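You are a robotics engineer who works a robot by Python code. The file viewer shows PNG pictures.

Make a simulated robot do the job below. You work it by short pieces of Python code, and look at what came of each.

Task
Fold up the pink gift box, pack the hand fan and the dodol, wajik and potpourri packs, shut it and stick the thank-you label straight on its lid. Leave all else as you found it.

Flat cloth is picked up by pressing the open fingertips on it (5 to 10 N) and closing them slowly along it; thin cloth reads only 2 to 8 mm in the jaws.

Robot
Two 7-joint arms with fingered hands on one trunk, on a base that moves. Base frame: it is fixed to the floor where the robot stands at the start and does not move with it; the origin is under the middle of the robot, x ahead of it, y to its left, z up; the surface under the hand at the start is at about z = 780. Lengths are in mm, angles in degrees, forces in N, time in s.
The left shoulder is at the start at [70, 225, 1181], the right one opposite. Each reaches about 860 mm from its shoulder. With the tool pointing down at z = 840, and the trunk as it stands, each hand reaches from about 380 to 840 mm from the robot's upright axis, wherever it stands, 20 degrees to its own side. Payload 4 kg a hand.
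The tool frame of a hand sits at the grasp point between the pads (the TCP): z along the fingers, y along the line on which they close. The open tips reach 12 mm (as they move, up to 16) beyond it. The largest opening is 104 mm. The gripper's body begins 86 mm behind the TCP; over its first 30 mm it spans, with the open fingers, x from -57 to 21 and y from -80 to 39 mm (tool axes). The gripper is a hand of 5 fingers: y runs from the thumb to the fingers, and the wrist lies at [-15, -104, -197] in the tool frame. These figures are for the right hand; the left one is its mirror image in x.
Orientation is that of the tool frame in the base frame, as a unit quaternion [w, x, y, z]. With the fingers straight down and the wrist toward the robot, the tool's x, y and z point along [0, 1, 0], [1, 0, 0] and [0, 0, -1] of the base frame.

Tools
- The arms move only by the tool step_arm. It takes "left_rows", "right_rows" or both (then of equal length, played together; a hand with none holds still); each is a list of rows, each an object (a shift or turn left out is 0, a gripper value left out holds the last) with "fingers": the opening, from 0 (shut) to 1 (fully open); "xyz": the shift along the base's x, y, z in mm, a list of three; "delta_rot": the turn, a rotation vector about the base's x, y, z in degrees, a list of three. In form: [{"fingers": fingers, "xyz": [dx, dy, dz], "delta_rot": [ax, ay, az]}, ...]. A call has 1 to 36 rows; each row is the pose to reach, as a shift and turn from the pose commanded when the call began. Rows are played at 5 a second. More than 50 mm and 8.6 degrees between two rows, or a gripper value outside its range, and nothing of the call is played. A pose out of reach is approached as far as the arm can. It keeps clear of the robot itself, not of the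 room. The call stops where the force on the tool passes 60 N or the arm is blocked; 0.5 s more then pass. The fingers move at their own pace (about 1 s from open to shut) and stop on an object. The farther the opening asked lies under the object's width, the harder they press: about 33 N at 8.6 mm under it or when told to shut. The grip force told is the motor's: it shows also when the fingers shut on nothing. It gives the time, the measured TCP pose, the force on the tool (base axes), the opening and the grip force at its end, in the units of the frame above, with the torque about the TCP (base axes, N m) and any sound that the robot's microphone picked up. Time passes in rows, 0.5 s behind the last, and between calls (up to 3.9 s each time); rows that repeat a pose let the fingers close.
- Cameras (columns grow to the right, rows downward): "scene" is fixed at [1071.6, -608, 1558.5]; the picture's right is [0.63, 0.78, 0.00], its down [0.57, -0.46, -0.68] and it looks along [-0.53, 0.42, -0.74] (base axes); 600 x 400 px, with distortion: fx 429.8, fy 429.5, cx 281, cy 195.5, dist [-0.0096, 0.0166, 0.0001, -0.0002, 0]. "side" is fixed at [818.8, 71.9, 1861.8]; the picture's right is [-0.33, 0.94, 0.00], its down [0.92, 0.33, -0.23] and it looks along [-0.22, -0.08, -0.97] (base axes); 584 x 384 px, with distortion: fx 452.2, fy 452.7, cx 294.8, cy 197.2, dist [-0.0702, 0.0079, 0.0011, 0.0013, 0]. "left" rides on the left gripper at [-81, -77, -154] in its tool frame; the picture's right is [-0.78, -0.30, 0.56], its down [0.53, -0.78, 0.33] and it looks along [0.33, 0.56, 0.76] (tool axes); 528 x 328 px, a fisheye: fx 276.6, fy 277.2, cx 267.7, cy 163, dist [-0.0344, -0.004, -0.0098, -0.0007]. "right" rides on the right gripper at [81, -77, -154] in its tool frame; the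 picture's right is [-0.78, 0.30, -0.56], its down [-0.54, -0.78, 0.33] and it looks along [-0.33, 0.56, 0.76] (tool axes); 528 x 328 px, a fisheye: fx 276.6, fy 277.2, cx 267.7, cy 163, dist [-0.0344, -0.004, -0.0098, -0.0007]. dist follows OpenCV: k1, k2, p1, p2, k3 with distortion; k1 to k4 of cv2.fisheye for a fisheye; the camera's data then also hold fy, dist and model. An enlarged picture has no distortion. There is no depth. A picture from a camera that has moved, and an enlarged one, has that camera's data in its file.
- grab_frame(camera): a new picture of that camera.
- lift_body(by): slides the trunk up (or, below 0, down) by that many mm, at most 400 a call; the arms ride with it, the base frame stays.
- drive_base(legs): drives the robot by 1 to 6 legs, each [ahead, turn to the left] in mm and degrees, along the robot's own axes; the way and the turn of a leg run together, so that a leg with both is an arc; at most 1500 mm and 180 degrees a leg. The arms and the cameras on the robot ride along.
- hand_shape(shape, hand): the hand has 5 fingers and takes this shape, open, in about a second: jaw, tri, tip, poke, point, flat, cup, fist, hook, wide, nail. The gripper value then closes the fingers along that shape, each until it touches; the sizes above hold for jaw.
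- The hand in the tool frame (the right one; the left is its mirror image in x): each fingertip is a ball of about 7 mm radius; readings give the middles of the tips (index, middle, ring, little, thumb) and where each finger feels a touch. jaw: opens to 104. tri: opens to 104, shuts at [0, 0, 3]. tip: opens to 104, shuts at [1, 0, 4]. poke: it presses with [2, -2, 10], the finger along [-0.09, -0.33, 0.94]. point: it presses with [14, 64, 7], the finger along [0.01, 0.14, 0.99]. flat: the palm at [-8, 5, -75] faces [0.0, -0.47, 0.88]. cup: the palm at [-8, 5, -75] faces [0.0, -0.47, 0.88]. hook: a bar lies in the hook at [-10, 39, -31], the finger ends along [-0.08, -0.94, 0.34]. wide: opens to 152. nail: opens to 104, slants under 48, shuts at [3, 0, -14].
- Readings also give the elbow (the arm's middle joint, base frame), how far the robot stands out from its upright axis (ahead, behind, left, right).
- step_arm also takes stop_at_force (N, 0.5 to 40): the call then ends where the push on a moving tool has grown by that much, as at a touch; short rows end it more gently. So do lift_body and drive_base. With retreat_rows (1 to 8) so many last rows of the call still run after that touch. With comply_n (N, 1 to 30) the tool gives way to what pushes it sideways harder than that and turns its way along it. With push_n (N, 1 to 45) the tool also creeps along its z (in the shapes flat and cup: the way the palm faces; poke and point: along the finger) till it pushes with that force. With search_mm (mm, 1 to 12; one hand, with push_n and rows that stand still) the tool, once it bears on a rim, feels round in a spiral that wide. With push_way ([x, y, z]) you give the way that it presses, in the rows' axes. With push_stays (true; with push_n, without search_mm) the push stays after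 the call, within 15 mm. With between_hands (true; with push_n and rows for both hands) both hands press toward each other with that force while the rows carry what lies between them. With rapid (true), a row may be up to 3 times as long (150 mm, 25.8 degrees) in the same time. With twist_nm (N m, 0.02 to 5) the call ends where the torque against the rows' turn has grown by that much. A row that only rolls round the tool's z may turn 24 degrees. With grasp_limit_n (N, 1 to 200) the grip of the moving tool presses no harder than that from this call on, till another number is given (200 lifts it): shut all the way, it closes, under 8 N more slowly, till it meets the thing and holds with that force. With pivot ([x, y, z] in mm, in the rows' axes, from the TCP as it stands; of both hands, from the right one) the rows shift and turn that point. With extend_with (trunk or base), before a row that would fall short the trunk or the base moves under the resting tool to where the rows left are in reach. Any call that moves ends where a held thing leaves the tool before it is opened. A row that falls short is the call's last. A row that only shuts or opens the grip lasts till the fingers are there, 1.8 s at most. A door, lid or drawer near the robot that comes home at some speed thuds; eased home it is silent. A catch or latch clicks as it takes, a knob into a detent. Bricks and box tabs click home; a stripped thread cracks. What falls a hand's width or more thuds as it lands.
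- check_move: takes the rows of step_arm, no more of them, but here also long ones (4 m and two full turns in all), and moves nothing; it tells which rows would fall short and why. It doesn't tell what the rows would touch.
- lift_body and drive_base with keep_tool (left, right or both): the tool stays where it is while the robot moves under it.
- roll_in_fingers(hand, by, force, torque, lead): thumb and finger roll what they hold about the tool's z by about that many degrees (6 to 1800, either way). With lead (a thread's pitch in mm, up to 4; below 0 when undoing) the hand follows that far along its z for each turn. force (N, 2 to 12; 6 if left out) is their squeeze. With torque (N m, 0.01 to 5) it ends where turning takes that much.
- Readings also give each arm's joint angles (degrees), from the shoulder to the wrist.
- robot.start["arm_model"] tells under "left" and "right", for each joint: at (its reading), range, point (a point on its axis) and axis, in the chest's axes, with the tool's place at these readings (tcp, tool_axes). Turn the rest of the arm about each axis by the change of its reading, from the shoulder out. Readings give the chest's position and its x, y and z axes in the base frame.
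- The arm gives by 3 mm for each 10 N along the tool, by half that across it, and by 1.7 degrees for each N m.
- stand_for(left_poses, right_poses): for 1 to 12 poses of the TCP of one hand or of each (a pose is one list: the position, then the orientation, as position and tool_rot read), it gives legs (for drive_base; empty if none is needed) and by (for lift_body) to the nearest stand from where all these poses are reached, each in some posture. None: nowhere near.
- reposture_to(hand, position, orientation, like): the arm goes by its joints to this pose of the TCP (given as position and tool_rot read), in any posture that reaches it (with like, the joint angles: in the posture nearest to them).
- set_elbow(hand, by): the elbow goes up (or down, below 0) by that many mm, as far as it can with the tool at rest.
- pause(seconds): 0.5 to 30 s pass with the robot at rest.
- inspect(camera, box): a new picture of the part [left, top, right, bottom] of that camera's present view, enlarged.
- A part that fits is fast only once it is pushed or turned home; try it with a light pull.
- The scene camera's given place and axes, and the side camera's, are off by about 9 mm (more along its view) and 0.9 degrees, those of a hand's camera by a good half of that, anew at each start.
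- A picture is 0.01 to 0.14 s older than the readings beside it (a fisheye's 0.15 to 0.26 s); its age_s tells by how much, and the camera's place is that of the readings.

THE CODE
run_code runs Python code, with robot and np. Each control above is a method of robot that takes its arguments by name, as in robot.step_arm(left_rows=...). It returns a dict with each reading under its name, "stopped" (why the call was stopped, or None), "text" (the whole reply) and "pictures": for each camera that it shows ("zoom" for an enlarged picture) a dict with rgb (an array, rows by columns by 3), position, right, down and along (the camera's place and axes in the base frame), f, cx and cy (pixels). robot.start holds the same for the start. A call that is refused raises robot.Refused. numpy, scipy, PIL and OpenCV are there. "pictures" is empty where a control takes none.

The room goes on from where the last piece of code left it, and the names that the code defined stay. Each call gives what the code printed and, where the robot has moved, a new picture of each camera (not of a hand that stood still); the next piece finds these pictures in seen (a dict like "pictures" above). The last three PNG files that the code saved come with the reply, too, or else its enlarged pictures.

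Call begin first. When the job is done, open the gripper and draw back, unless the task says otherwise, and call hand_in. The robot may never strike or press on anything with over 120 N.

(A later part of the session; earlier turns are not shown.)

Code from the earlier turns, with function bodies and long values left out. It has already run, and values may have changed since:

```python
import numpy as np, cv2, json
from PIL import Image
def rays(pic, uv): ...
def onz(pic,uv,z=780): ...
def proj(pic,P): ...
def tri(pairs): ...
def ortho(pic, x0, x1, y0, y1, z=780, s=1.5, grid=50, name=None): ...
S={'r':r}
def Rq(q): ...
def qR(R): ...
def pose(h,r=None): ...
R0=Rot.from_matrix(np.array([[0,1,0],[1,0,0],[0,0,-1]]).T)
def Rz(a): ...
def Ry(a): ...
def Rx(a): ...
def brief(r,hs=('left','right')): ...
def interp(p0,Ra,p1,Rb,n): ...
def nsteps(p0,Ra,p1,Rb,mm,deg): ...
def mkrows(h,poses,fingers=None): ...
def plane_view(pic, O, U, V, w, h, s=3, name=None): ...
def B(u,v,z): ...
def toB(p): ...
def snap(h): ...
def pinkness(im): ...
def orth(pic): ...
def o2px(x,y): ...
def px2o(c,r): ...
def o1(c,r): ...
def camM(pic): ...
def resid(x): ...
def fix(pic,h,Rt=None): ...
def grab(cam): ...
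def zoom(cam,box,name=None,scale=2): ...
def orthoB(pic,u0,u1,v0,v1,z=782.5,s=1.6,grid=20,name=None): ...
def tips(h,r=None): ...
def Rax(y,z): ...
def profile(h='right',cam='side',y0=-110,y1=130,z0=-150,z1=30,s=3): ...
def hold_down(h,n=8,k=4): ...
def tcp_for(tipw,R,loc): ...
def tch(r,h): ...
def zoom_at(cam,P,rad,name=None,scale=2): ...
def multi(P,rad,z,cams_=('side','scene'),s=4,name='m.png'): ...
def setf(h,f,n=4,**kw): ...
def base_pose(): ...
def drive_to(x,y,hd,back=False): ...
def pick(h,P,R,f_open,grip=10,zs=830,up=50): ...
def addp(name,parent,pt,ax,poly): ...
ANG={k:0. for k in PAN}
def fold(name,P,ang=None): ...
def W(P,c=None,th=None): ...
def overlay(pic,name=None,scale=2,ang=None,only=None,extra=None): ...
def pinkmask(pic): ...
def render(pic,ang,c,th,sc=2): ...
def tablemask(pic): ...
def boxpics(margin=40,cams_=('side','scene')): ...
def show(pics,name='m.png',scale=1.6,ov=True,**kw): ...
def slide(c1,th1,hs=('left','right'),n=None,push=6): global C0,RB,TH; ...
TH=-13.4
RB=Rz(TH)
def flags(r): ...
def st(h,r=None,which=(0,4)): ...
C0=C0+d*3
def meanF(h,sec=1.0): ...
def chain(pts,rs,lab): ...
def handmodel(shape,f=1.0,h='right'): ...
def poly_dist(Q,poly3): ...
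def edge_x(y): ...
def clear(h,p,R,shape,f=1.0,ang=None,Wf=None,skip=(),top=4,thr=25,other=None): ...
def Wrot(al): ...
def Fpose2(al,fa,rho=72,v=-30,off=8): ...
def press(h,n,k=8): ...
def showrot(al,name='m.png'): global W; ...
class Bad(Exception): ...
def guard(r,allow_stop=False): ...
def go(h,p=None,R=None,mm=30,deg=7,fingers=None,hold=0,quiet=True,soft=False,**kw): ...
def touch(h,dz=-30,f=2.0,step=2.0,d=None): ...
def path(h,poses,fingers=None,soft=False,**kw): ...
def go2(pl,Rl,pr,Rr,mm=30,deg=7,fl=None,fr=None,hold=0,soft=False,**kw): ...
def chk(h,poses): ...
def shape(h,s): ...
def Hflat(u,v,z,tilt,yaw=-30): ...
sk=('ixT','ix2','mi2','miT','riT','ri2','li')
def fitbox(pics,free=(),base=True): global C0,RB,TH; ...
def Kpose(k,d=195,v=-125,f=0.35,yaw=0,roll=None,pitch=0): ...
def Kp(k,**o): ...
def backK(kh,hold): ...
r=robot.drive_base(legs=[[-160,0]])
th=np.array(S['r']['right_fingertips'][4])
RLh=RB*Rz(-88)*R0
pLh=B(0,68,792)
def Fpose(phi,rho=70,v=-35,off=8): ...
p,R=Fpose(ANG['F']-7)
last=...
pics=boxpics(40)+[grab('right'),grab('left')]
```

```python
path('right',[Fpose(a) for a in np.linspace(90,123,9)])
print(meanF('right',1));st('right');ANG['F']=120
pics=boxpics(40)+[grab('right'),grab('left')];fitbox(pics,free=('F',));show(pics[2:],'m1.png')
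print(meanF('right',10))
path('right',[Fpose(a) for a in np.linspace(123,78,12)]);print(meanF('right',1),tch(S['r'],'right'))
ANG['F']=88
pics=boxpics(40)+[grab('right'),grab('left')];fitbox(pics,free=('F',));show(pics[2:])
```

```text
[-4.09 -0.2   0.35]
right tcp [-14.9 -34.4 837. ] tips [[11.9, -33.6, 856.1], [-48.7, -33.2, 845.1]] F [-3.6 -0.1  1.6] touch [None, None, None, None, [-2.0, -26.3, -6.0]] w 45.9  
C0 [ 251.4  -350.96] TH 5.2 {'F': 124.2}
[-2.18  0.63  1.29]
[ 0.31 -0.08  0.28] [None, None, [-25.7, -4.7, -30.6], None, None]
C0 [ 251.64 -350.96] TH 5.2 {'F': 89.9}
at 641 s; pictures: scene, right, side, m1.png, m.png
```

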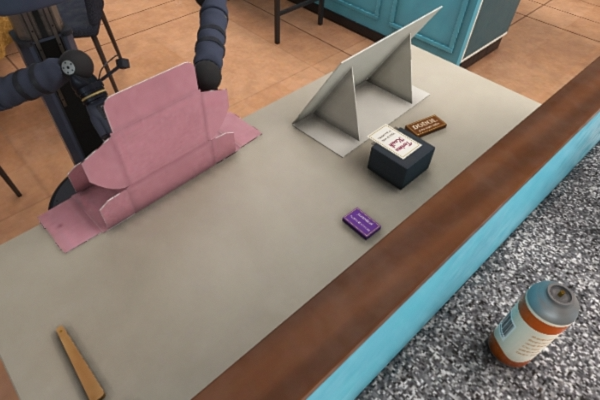

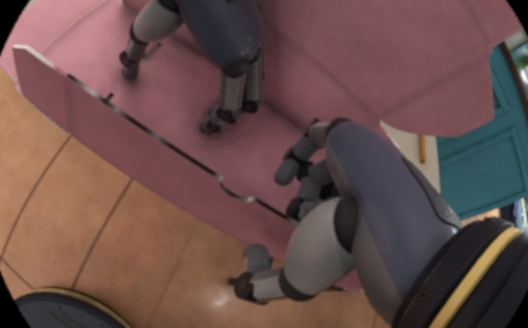

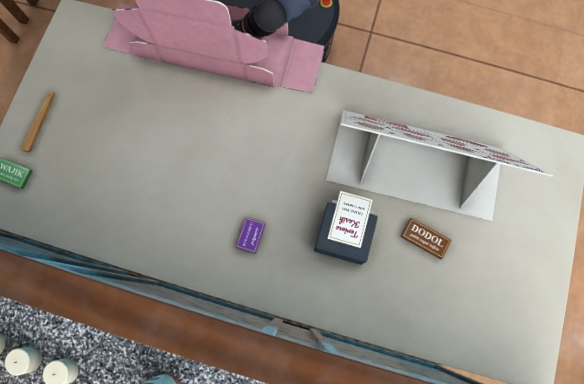

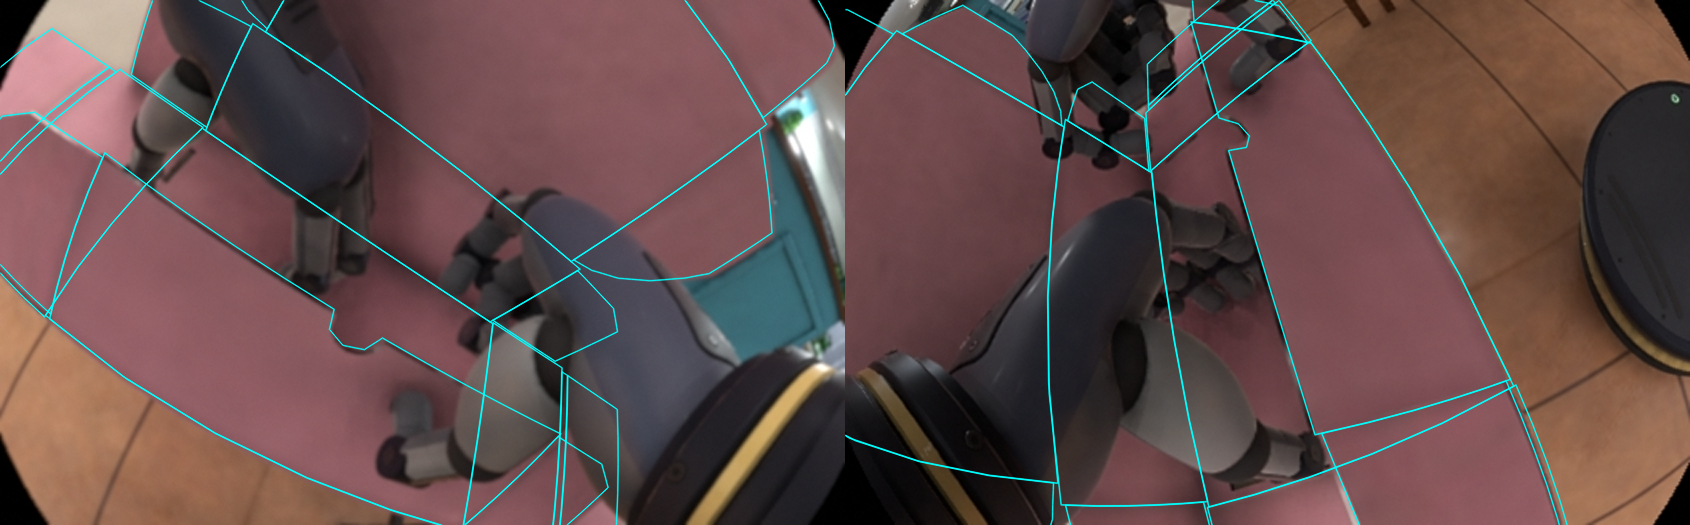

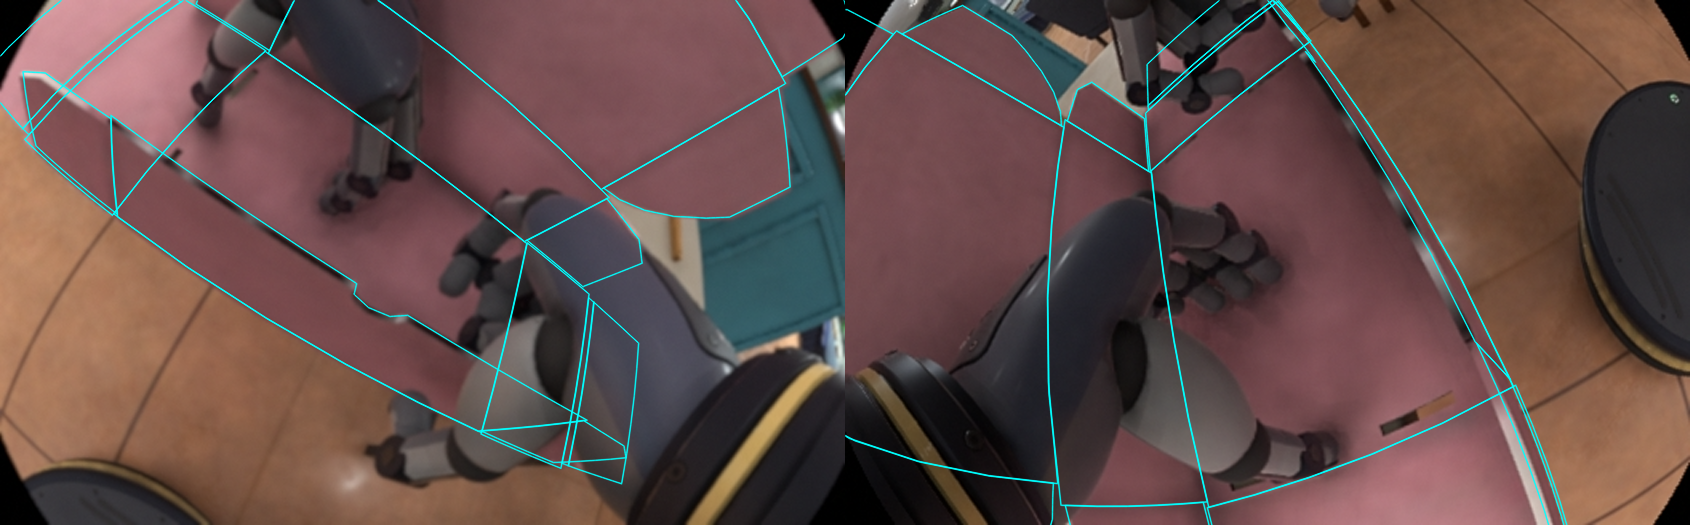

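```python
go('right',pose('right')[0]+RB.apply([2,0,45]),mm=10)
go('right',B(-130,-190,900),RB*Rz(20)*Ry(-20)*R0)
shape('right','point');print(S['r']['right_fingertips'])
PT={'right':np.array([14.8,63.8,0.8]),'left':np.array([-14.8,63.8,0.8])}
def Epose(name,al,r=56,z=36,tilt=-22,off=8.2,psi=None):
    s=1 if name[2]=='L' else -1;front=name[1]=='F';h='left' if s>0 else 'right'
    a=dict(ANG);a[name]=al;u=-(77+z) if front else 77+z
    tip=W(fold(name,[[u,s*(119+r),-off]],a))[0]
    if psi is None: psi=(np.interp(al,[0,90,130],[25,75,90]) if front else np.interp(al,[0,60,130],[97,90,75]))
    R=RB*Rz(-s*psi)*Ry(tilt)*R0
    return tcp_for(tip,R,PT[h]),R
pl,Rl=pose('left')
for name in('eFR','eKR'):
    for al in(-15,0,45,90,125):
        a=dict(ANG);a[name]=max(al,0);p,R=Epose(name,al)
        print(name,al,clear('right',p,R,'point',1,a,skip=('ixT',),other=('left',pl,Rl,'jaw',.7)))
    print(chk('right',[Epose(name,al) for al in(-15,0,45,90,125)]))
pics=boxpics(40)+[grab('right'),grab('left')];fitbox(pics,free=('F','K'));show(pics[2:])
```

```text
[[14.0, 63.0, 0.4], [-9.4, -7.3, -51.3], [-24.7, -10.6, -57.4], [-36.6, -11.1, -60.7], [19.5, 32.1, -27.5]]
eFR -15 [(19, 'eFR', 'ix2')]
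eFR 0 [(5, 'eFR', 'ix2')]
eFR 45 [(6, 'eFR', 'ix2')]
eFR 90 [(6, 'eFR', 'ix2')]
eFR 125 [(5, 'eFR', 'ix2')]
every row is in reach
eKR -15 [(15, 'eKR', 'ix2')]
eKR 0 [(1, 'eKR', 'ix2')]
eKR 45 [(4, 'eKR', 'ix2')]
eKR 90 [(6, 'eKR', 'ix2')]
eKR 125 [(5, 'eKR', 'ix2'), (13, 'dR', 'palmT')]
right hand would fall short: row 1, 2, 3 (row 1: the arm is stretched; short by 58.0 mm and 17.0 degrees; another posture of the arm reaches the last pose; with extend_with the robot looks for a place from which the rows are in reach)
C0 [ 252.12 -350.48] TH 5.2 {'F': 89.4, 'K': 90.6}
at 646 s; pictures: scene, right, side, m.png
```

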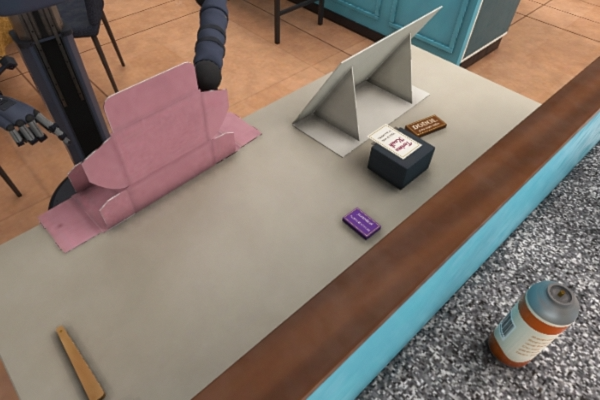

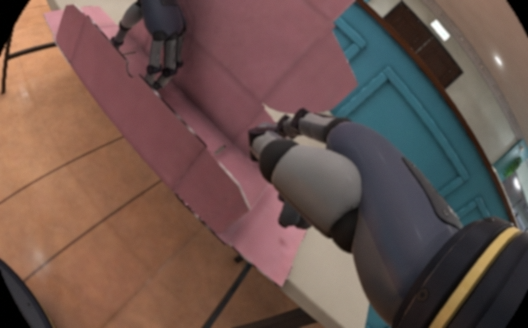

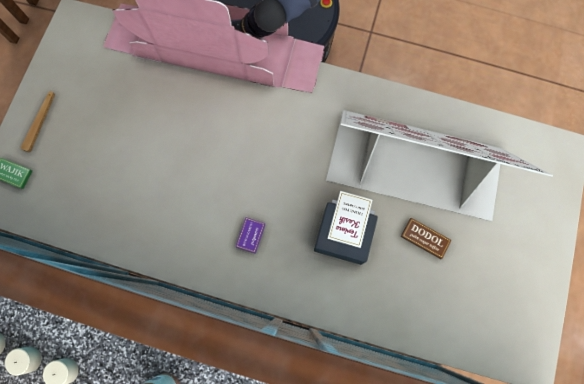

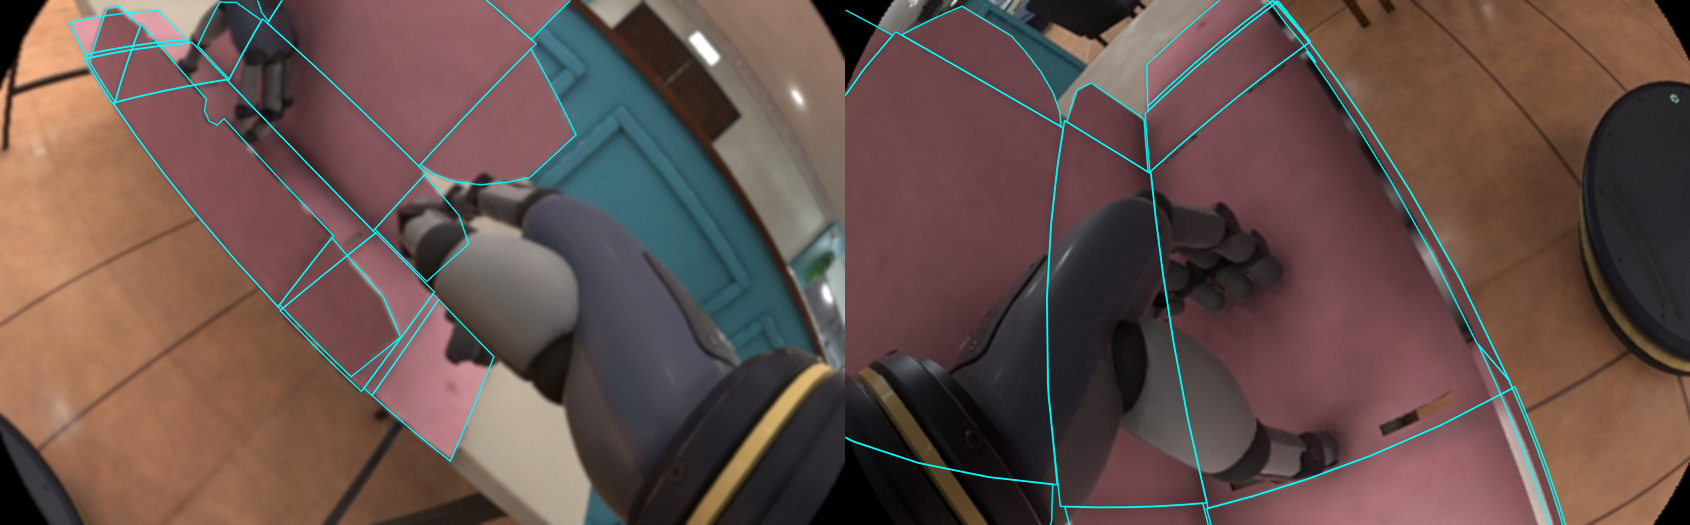

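```python
def earfold(name,amax=120,hold=6):
    h='left' if name[2]=='L' else 'right'
    last=-15
    for al in(45,90,amax):
        path(h,[Epose(name,a) for a in np.linspace(last,al,9)]);last=al
        print(al,meanF(h,.5),tch(S['r'],h))
    print(meanF(h,hold))
    path(h,[Epose(name,a) for a in np.linspace(amax,60,10)])
p,R=Epose('eFR',-18);go('right',p+RB.apply([-15,-10,70]),R);go('right',p,R,mm=15,stop_at_force=2)
earfold('eFR')
ANG['eFR']=85
pics=boxpics(40)+[grab('right'),grab('left')];show(pics[:2],'m1.png');show(pics[2:])
```

```text
45 [-4.03 -3.6   0.21] [[9.6, 67.1, 6.2], None, None, None, None]
90 [ 0.55 -0.49  0.3 ] [[18.4, 67.7, 5.4], None, None, None, None]
120 [ 0.35 -1.56 -0.5 ] [[17.5, 67.8, 4.9], None, None, None, None]
[ 0.6 -0.9  0. ]
at 667 s; pictures: scene, right, side, m1.png, m.png
```

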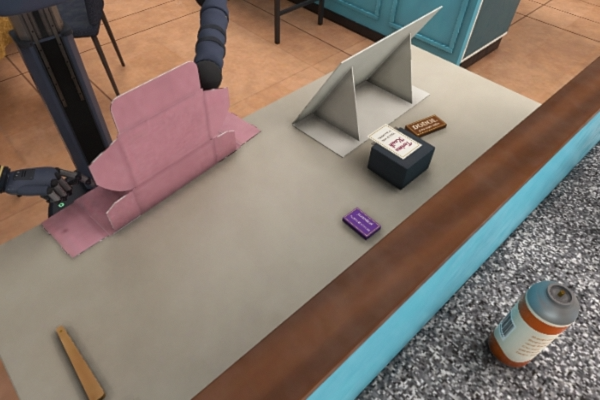

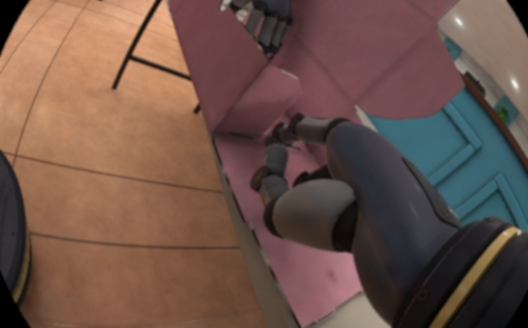

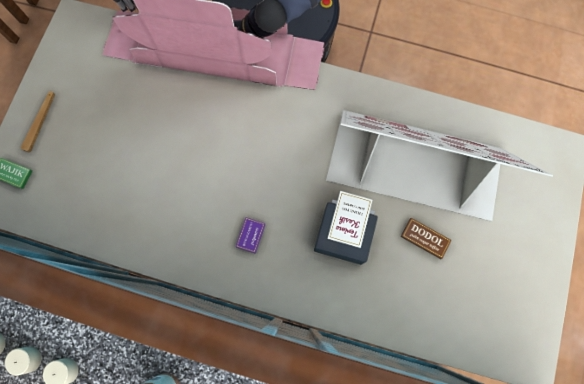

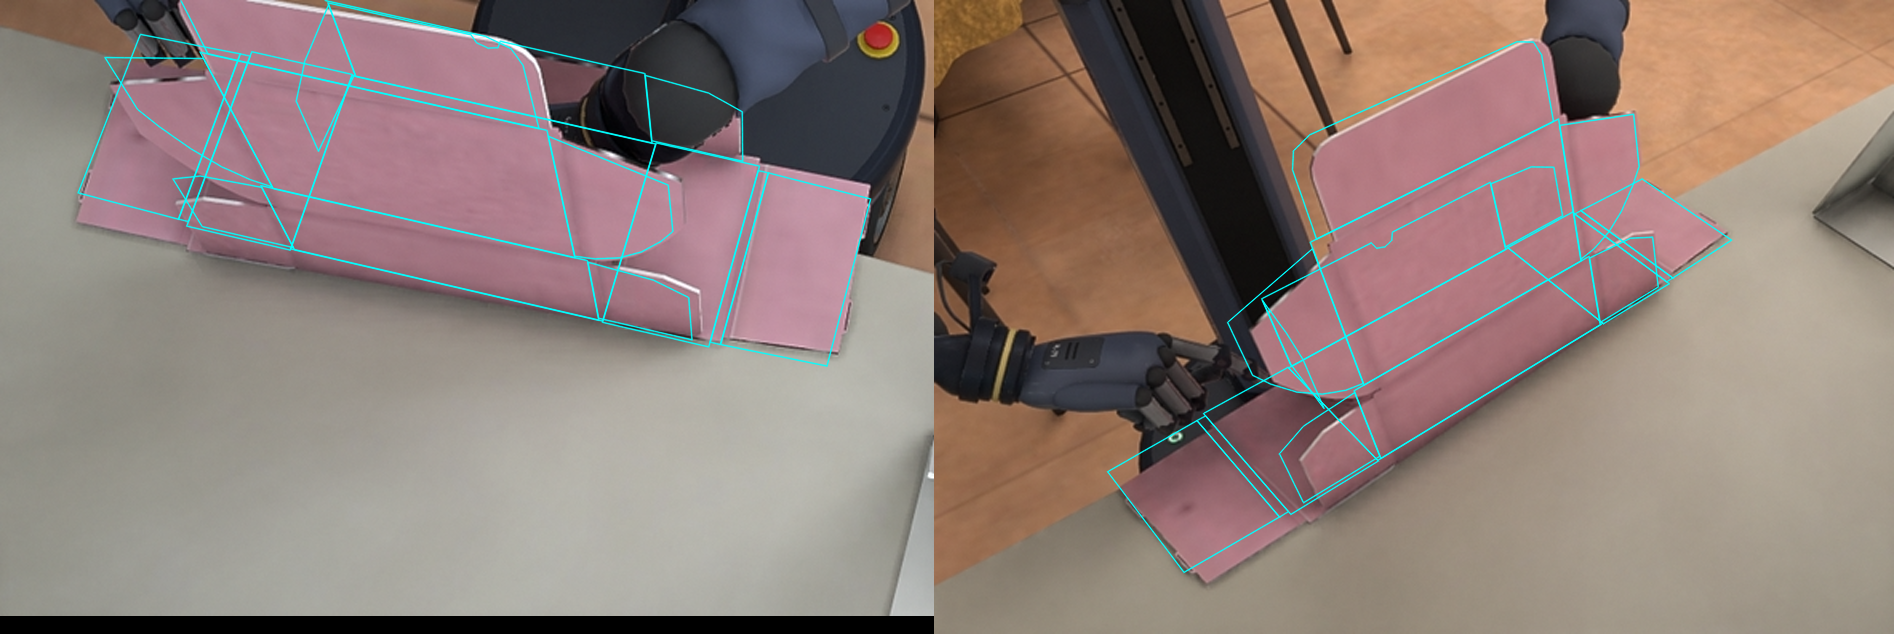

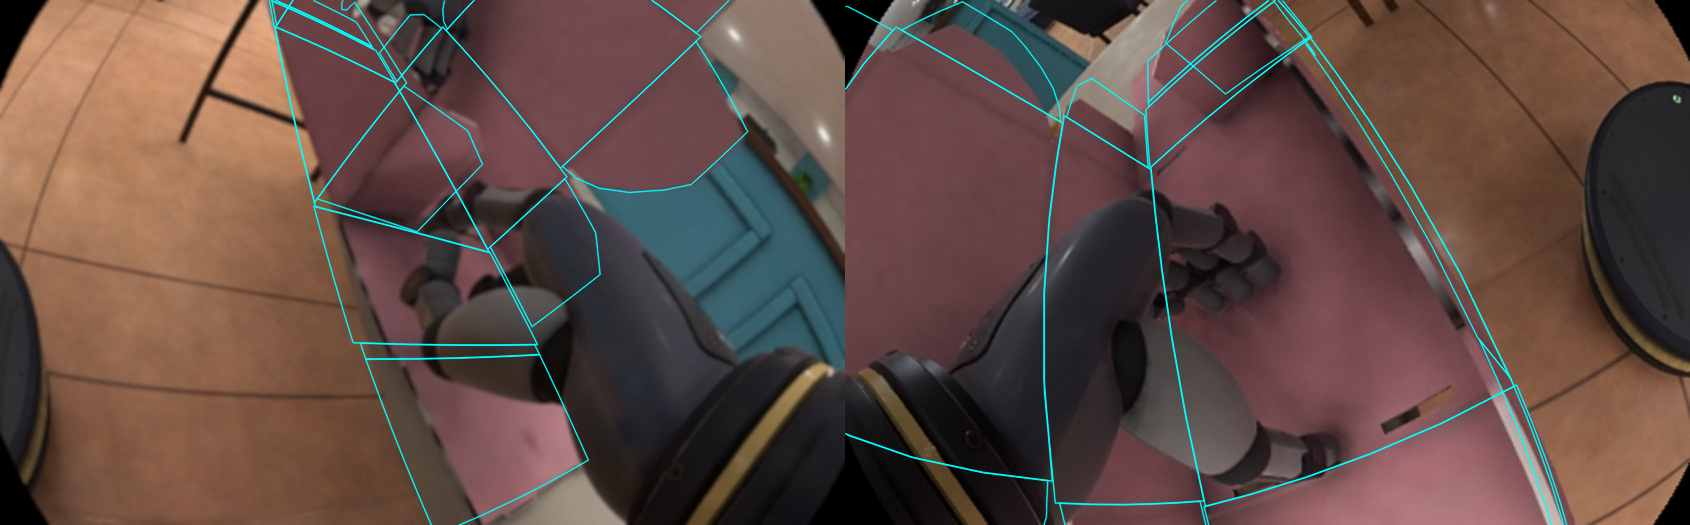

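```python
go('right',B(-60,-260,880),RB*Rz(35)*Ry(-5)*R0,mm=20)
TH+=3;RB=Rz(TH);C0=C0+[4,0,0]
pics=boxpics(40)+[grab('right'),grab('left')];fitbox(pics,free=('F','K','eFR'));show(pics[2:])
z=zoom_at('right',B(-30,-125,815),75);z2=zoom_at('left',B(-30,-125,815),75);show([z,z2],'m1.png',ov=False);show([z,z2],'m2.png')
```

```text
C0 [ 259.32 -348.88] TH 8.5 {'F': 87.6, 'K': 90.6, 'eFR': 108.1}
at 668 s; pictures: scene, right, side, m.png, m1.png, m2.png
```

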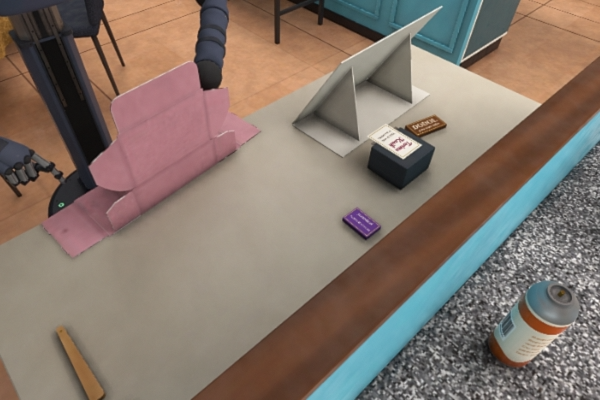

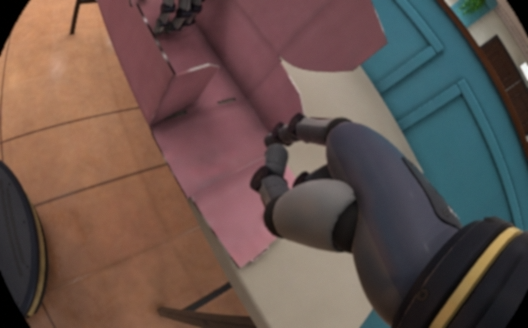

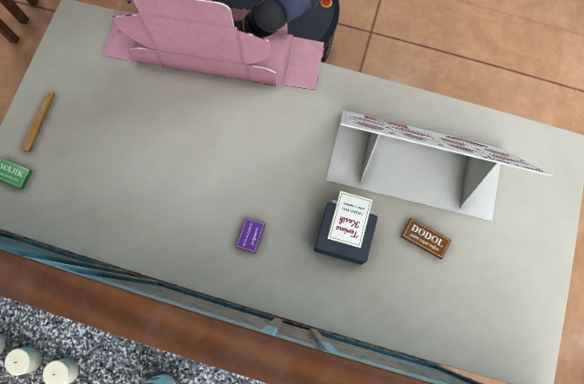

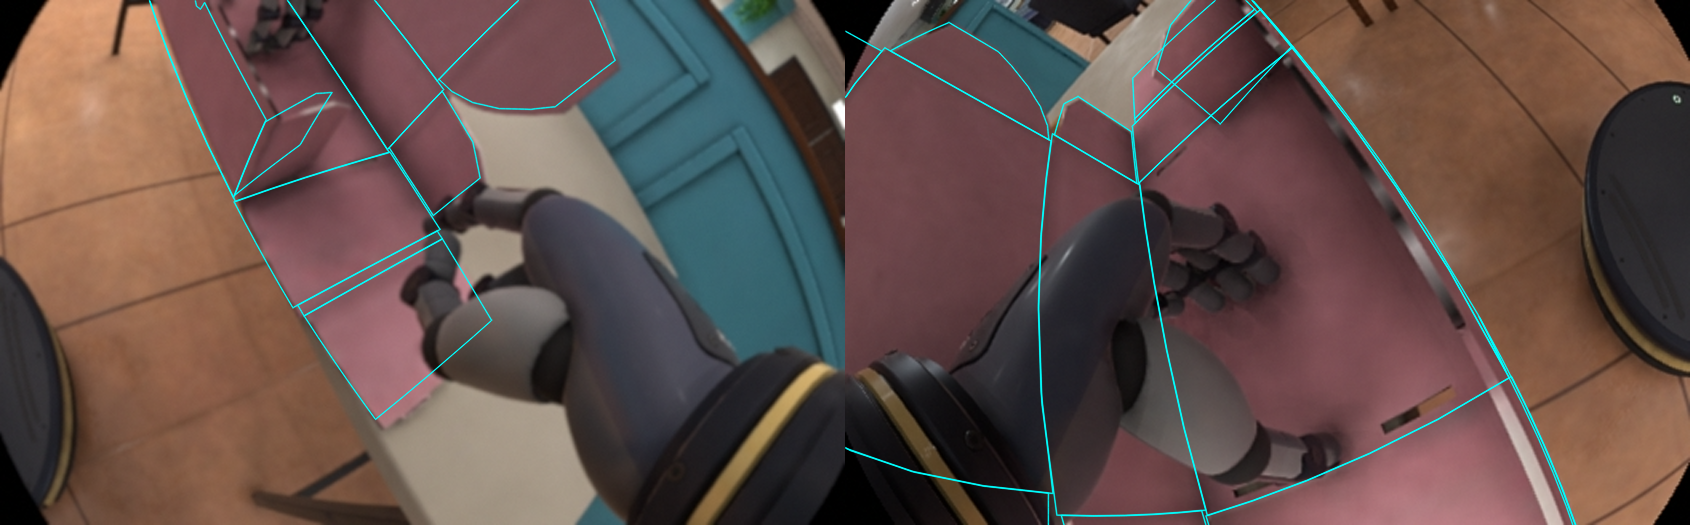

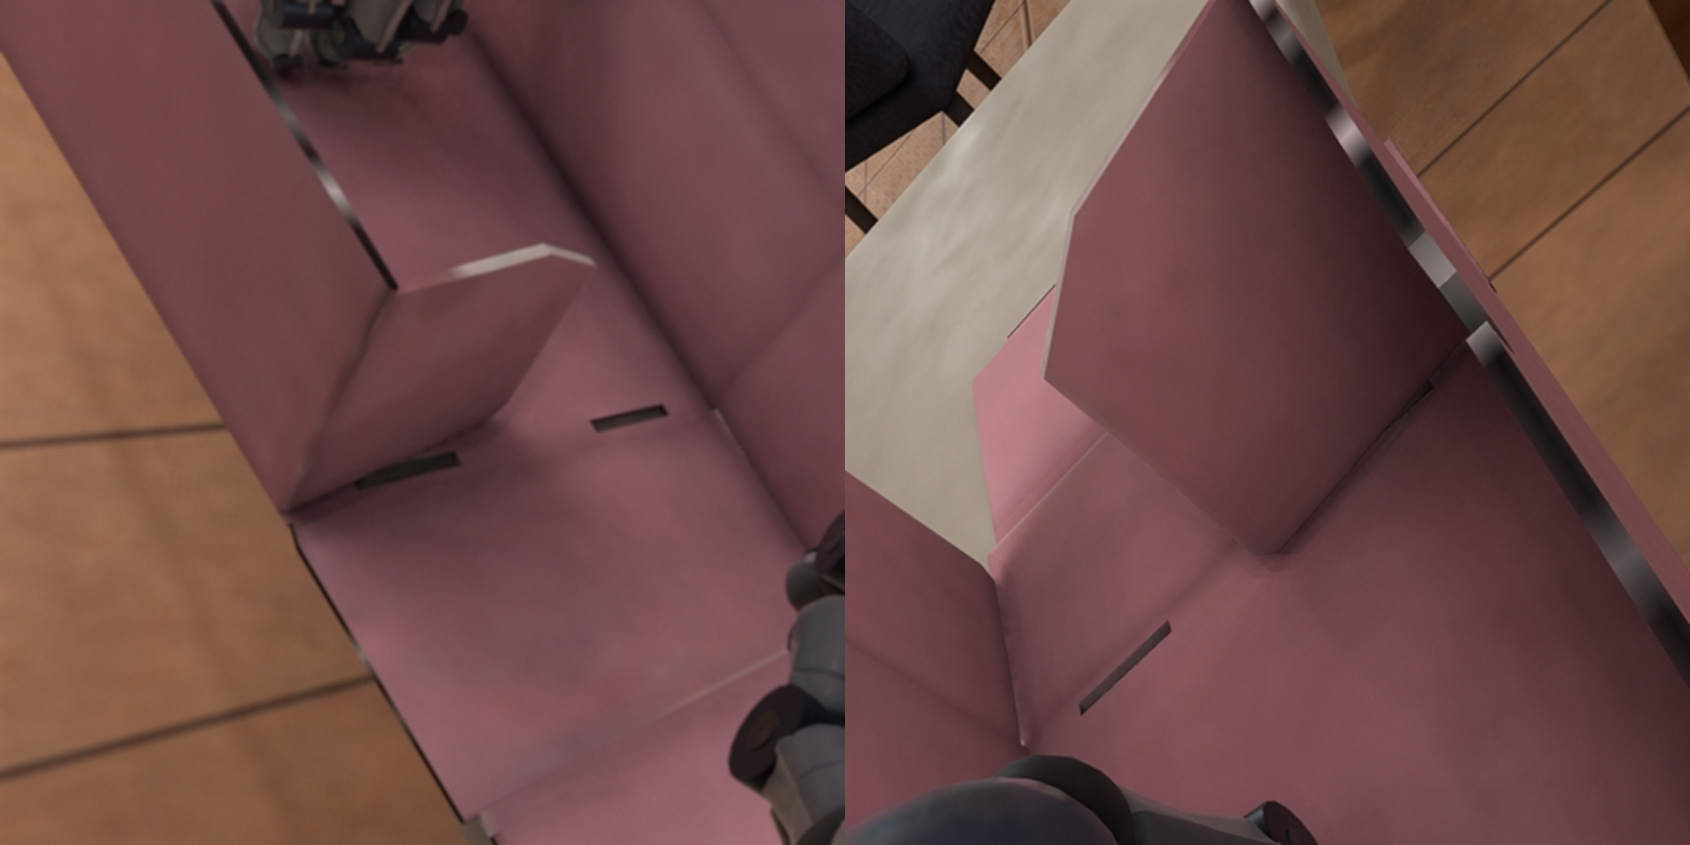

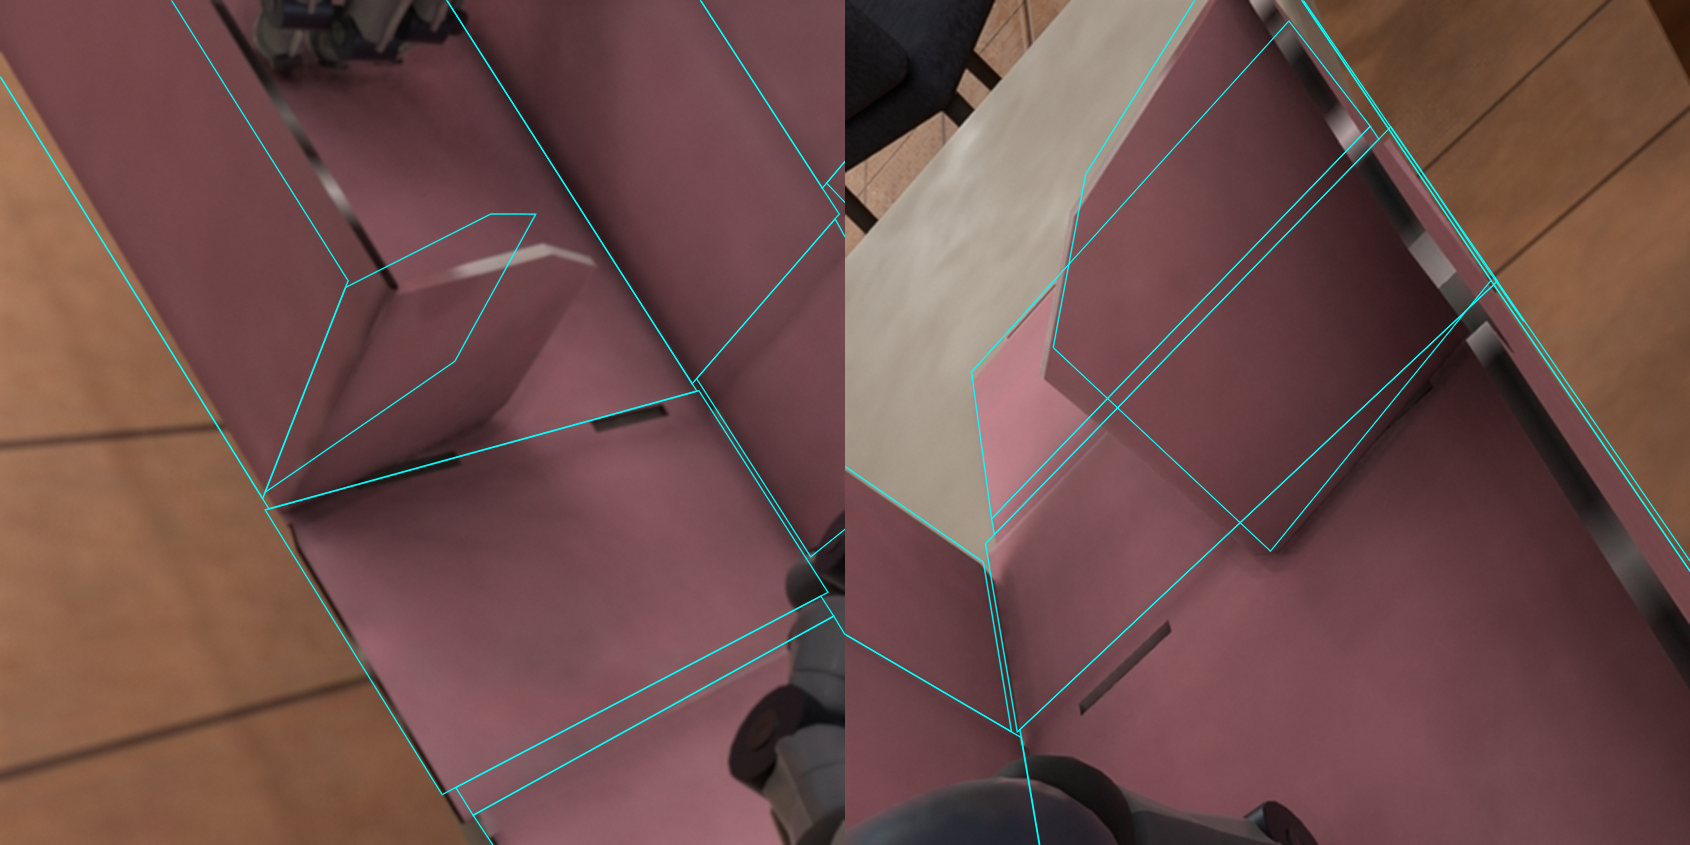

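```python
S['r']=robot.pause(seconds=1)
pics=boxpics(40);fitbox(pics,free=('K',));show(pics,'m1.png')
zr=zoom_at('right',B(-10,-125,790),90);zl=zoom_at('left',B(-10,-125,790),90);zl2=zoom_at('left',B(-20,110,785),70)
ims=[orthoB(zr,-100,100,-220,-60,s=3,grid=10),orthoB(zl,-100,100,-220,-60,s=3,grid=10),orthoB(zl2,-100,100,30,190,s=3,grid=10)]
Image.fromarray(np.hstack(ims)).save('m.png')
print(S['r']['chest position'],S['r']['chest axes'])
```

```text
C0 [ 258.84 -347.92] TH 8.6 {'K': 90.6}
[-283.6, -388.2, 1252.3] [[1.0, 0.0, 0.0018], [0.0, 1.0, 0.0003], [-0.0018, -0.0003, 1.0]]
at 669 s; pictures: scene, side, m1.png, m.png
```

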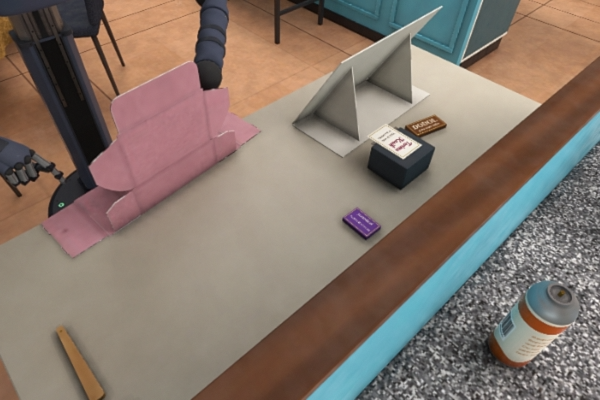

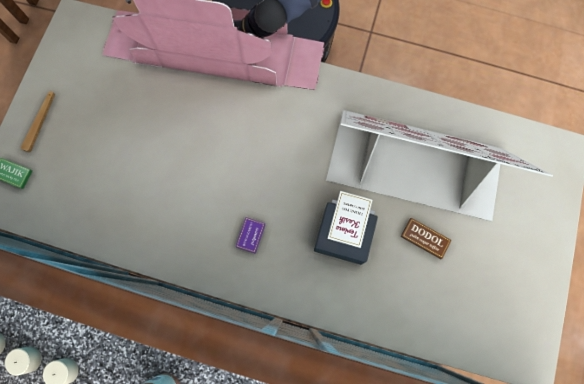

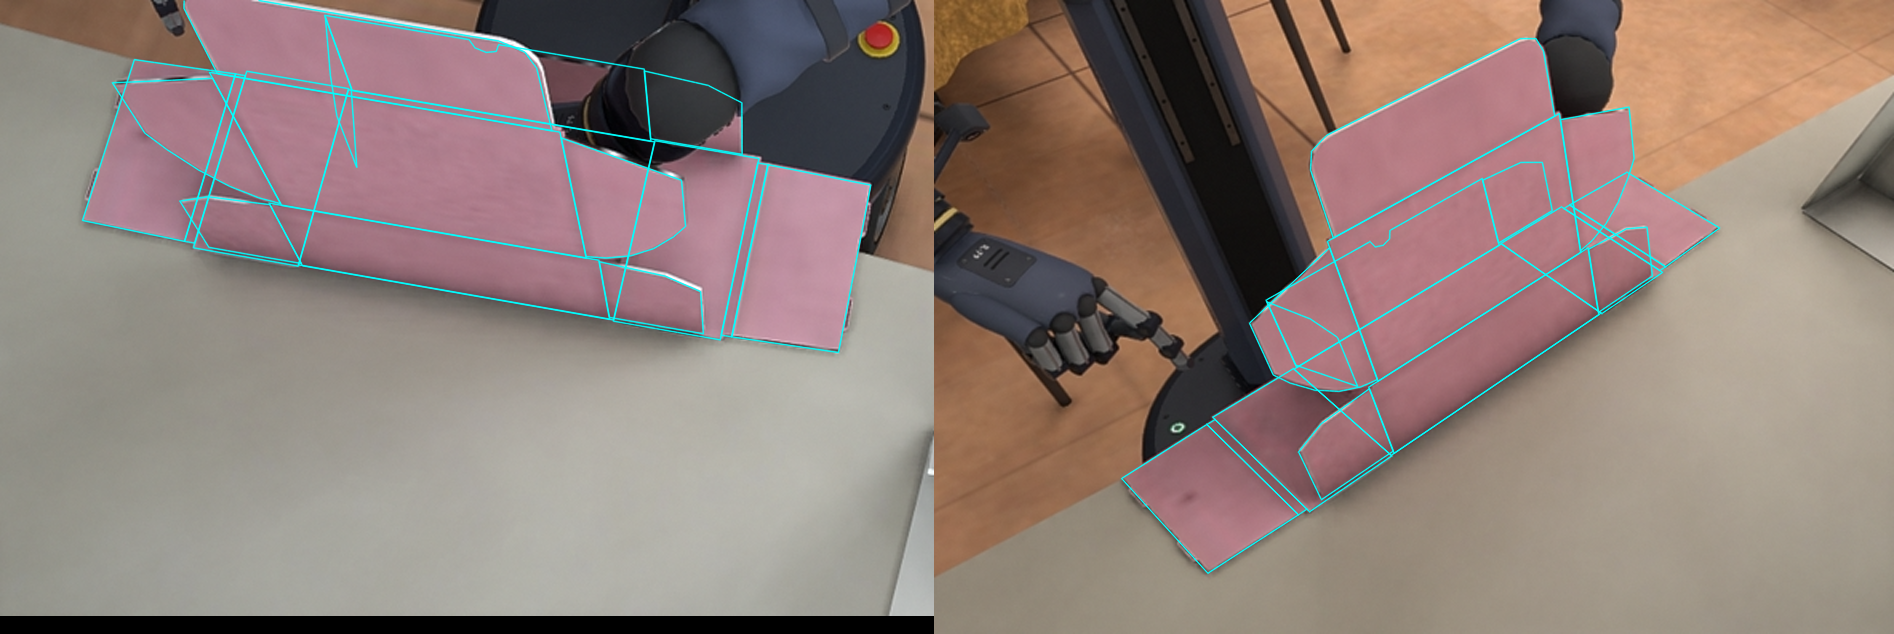

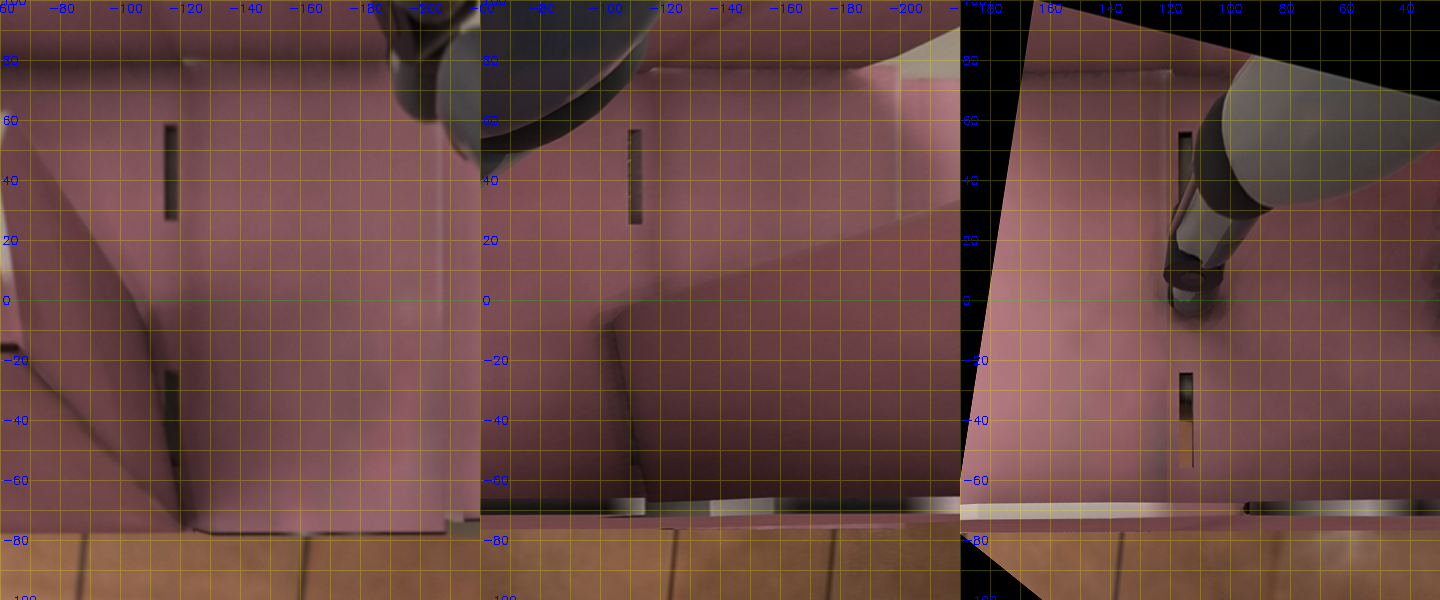

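```python
ANG['eFR']=99;ANG['F']=91
def Ein(name,al,r=60,z=55,tilt=14,psi=80,off=8.2):
    return Epose(name,al,r=r,z=z,tilt=tilt,off=-off,psi=psi)
pl,Rl=pose('left')
for al in(112,99,78):
    a=dict(ANG);a['eFR']=min(al,99);p,R=Ein('eFR',al)
    print(al,clear('right',p,R,'point',1,a,skip=('ixT',),other=('left',pl,Rl,'jaw',.7)),chk('right',[(p+[0,0,40],R),(p,R)]))
```

```text
112 [(4, 'eFR', 'thT')] every row is in reach
99 [(-3, 'eFR', 'ix2')] every row is in reach
78 [(-3, 'eFR', 'ix2')] every row is in reach
at 669 s; pictures: scene, side
```

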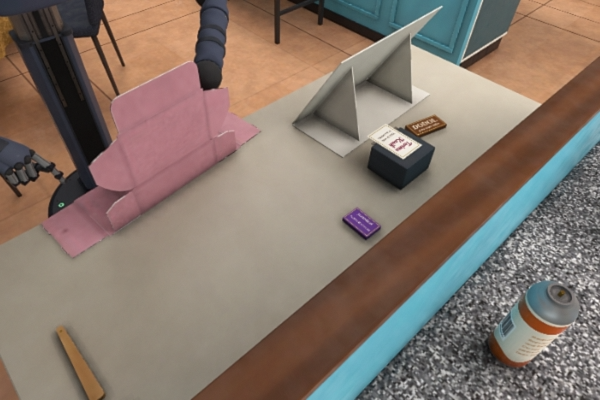

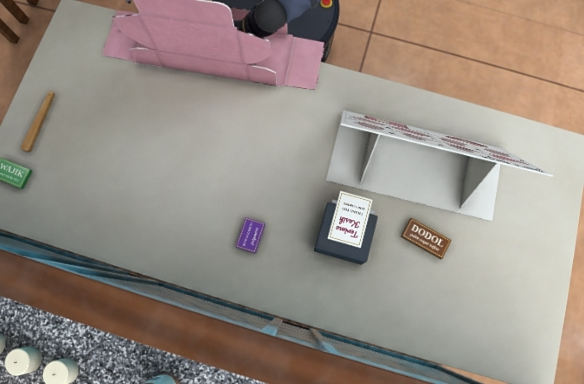

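```python
p,R=Ein('eFR',114,z=58);go('right',p+[0,0,45],R,mm=20);go('right',p,R,mm=8,stop_at_force=2)
path('right',[Ein('eFR',a,z=58) for a in np.linspace(114,83,10)],stop_at_force=4);print(meanF('right',1),tch(S['r'],'right'))
path('right',[Ein('eFR',a,z=58) for a in np.linspace(83,106,6)])
go('right',pose('right')[0]+[0,0,45],mm=15)
go('right',B(-50,-250,900),RB*Rz(35)*Ry(-5)*R0,mm=20)
S['r']=robot.pause(seconds=1)
zr=zoom_at('right',B(-10,-125,800),90);zl=zoom_at('left',B(-10,-125,800),90)
Image.fromarray(np.hstack([orthoB(zr,-100,100,-220,-60,s=3,grid=10),orthoB(zl,-100,100,-220,-60,s=3,grid=10)])).save('m.png')
show([zr,zl],'m1.png',ov=False,scale=1.3)
```

```text
[-0.04  0.22  0.13] None
at 683 s; pictures: scene, right, side, m.png, m1.png
```

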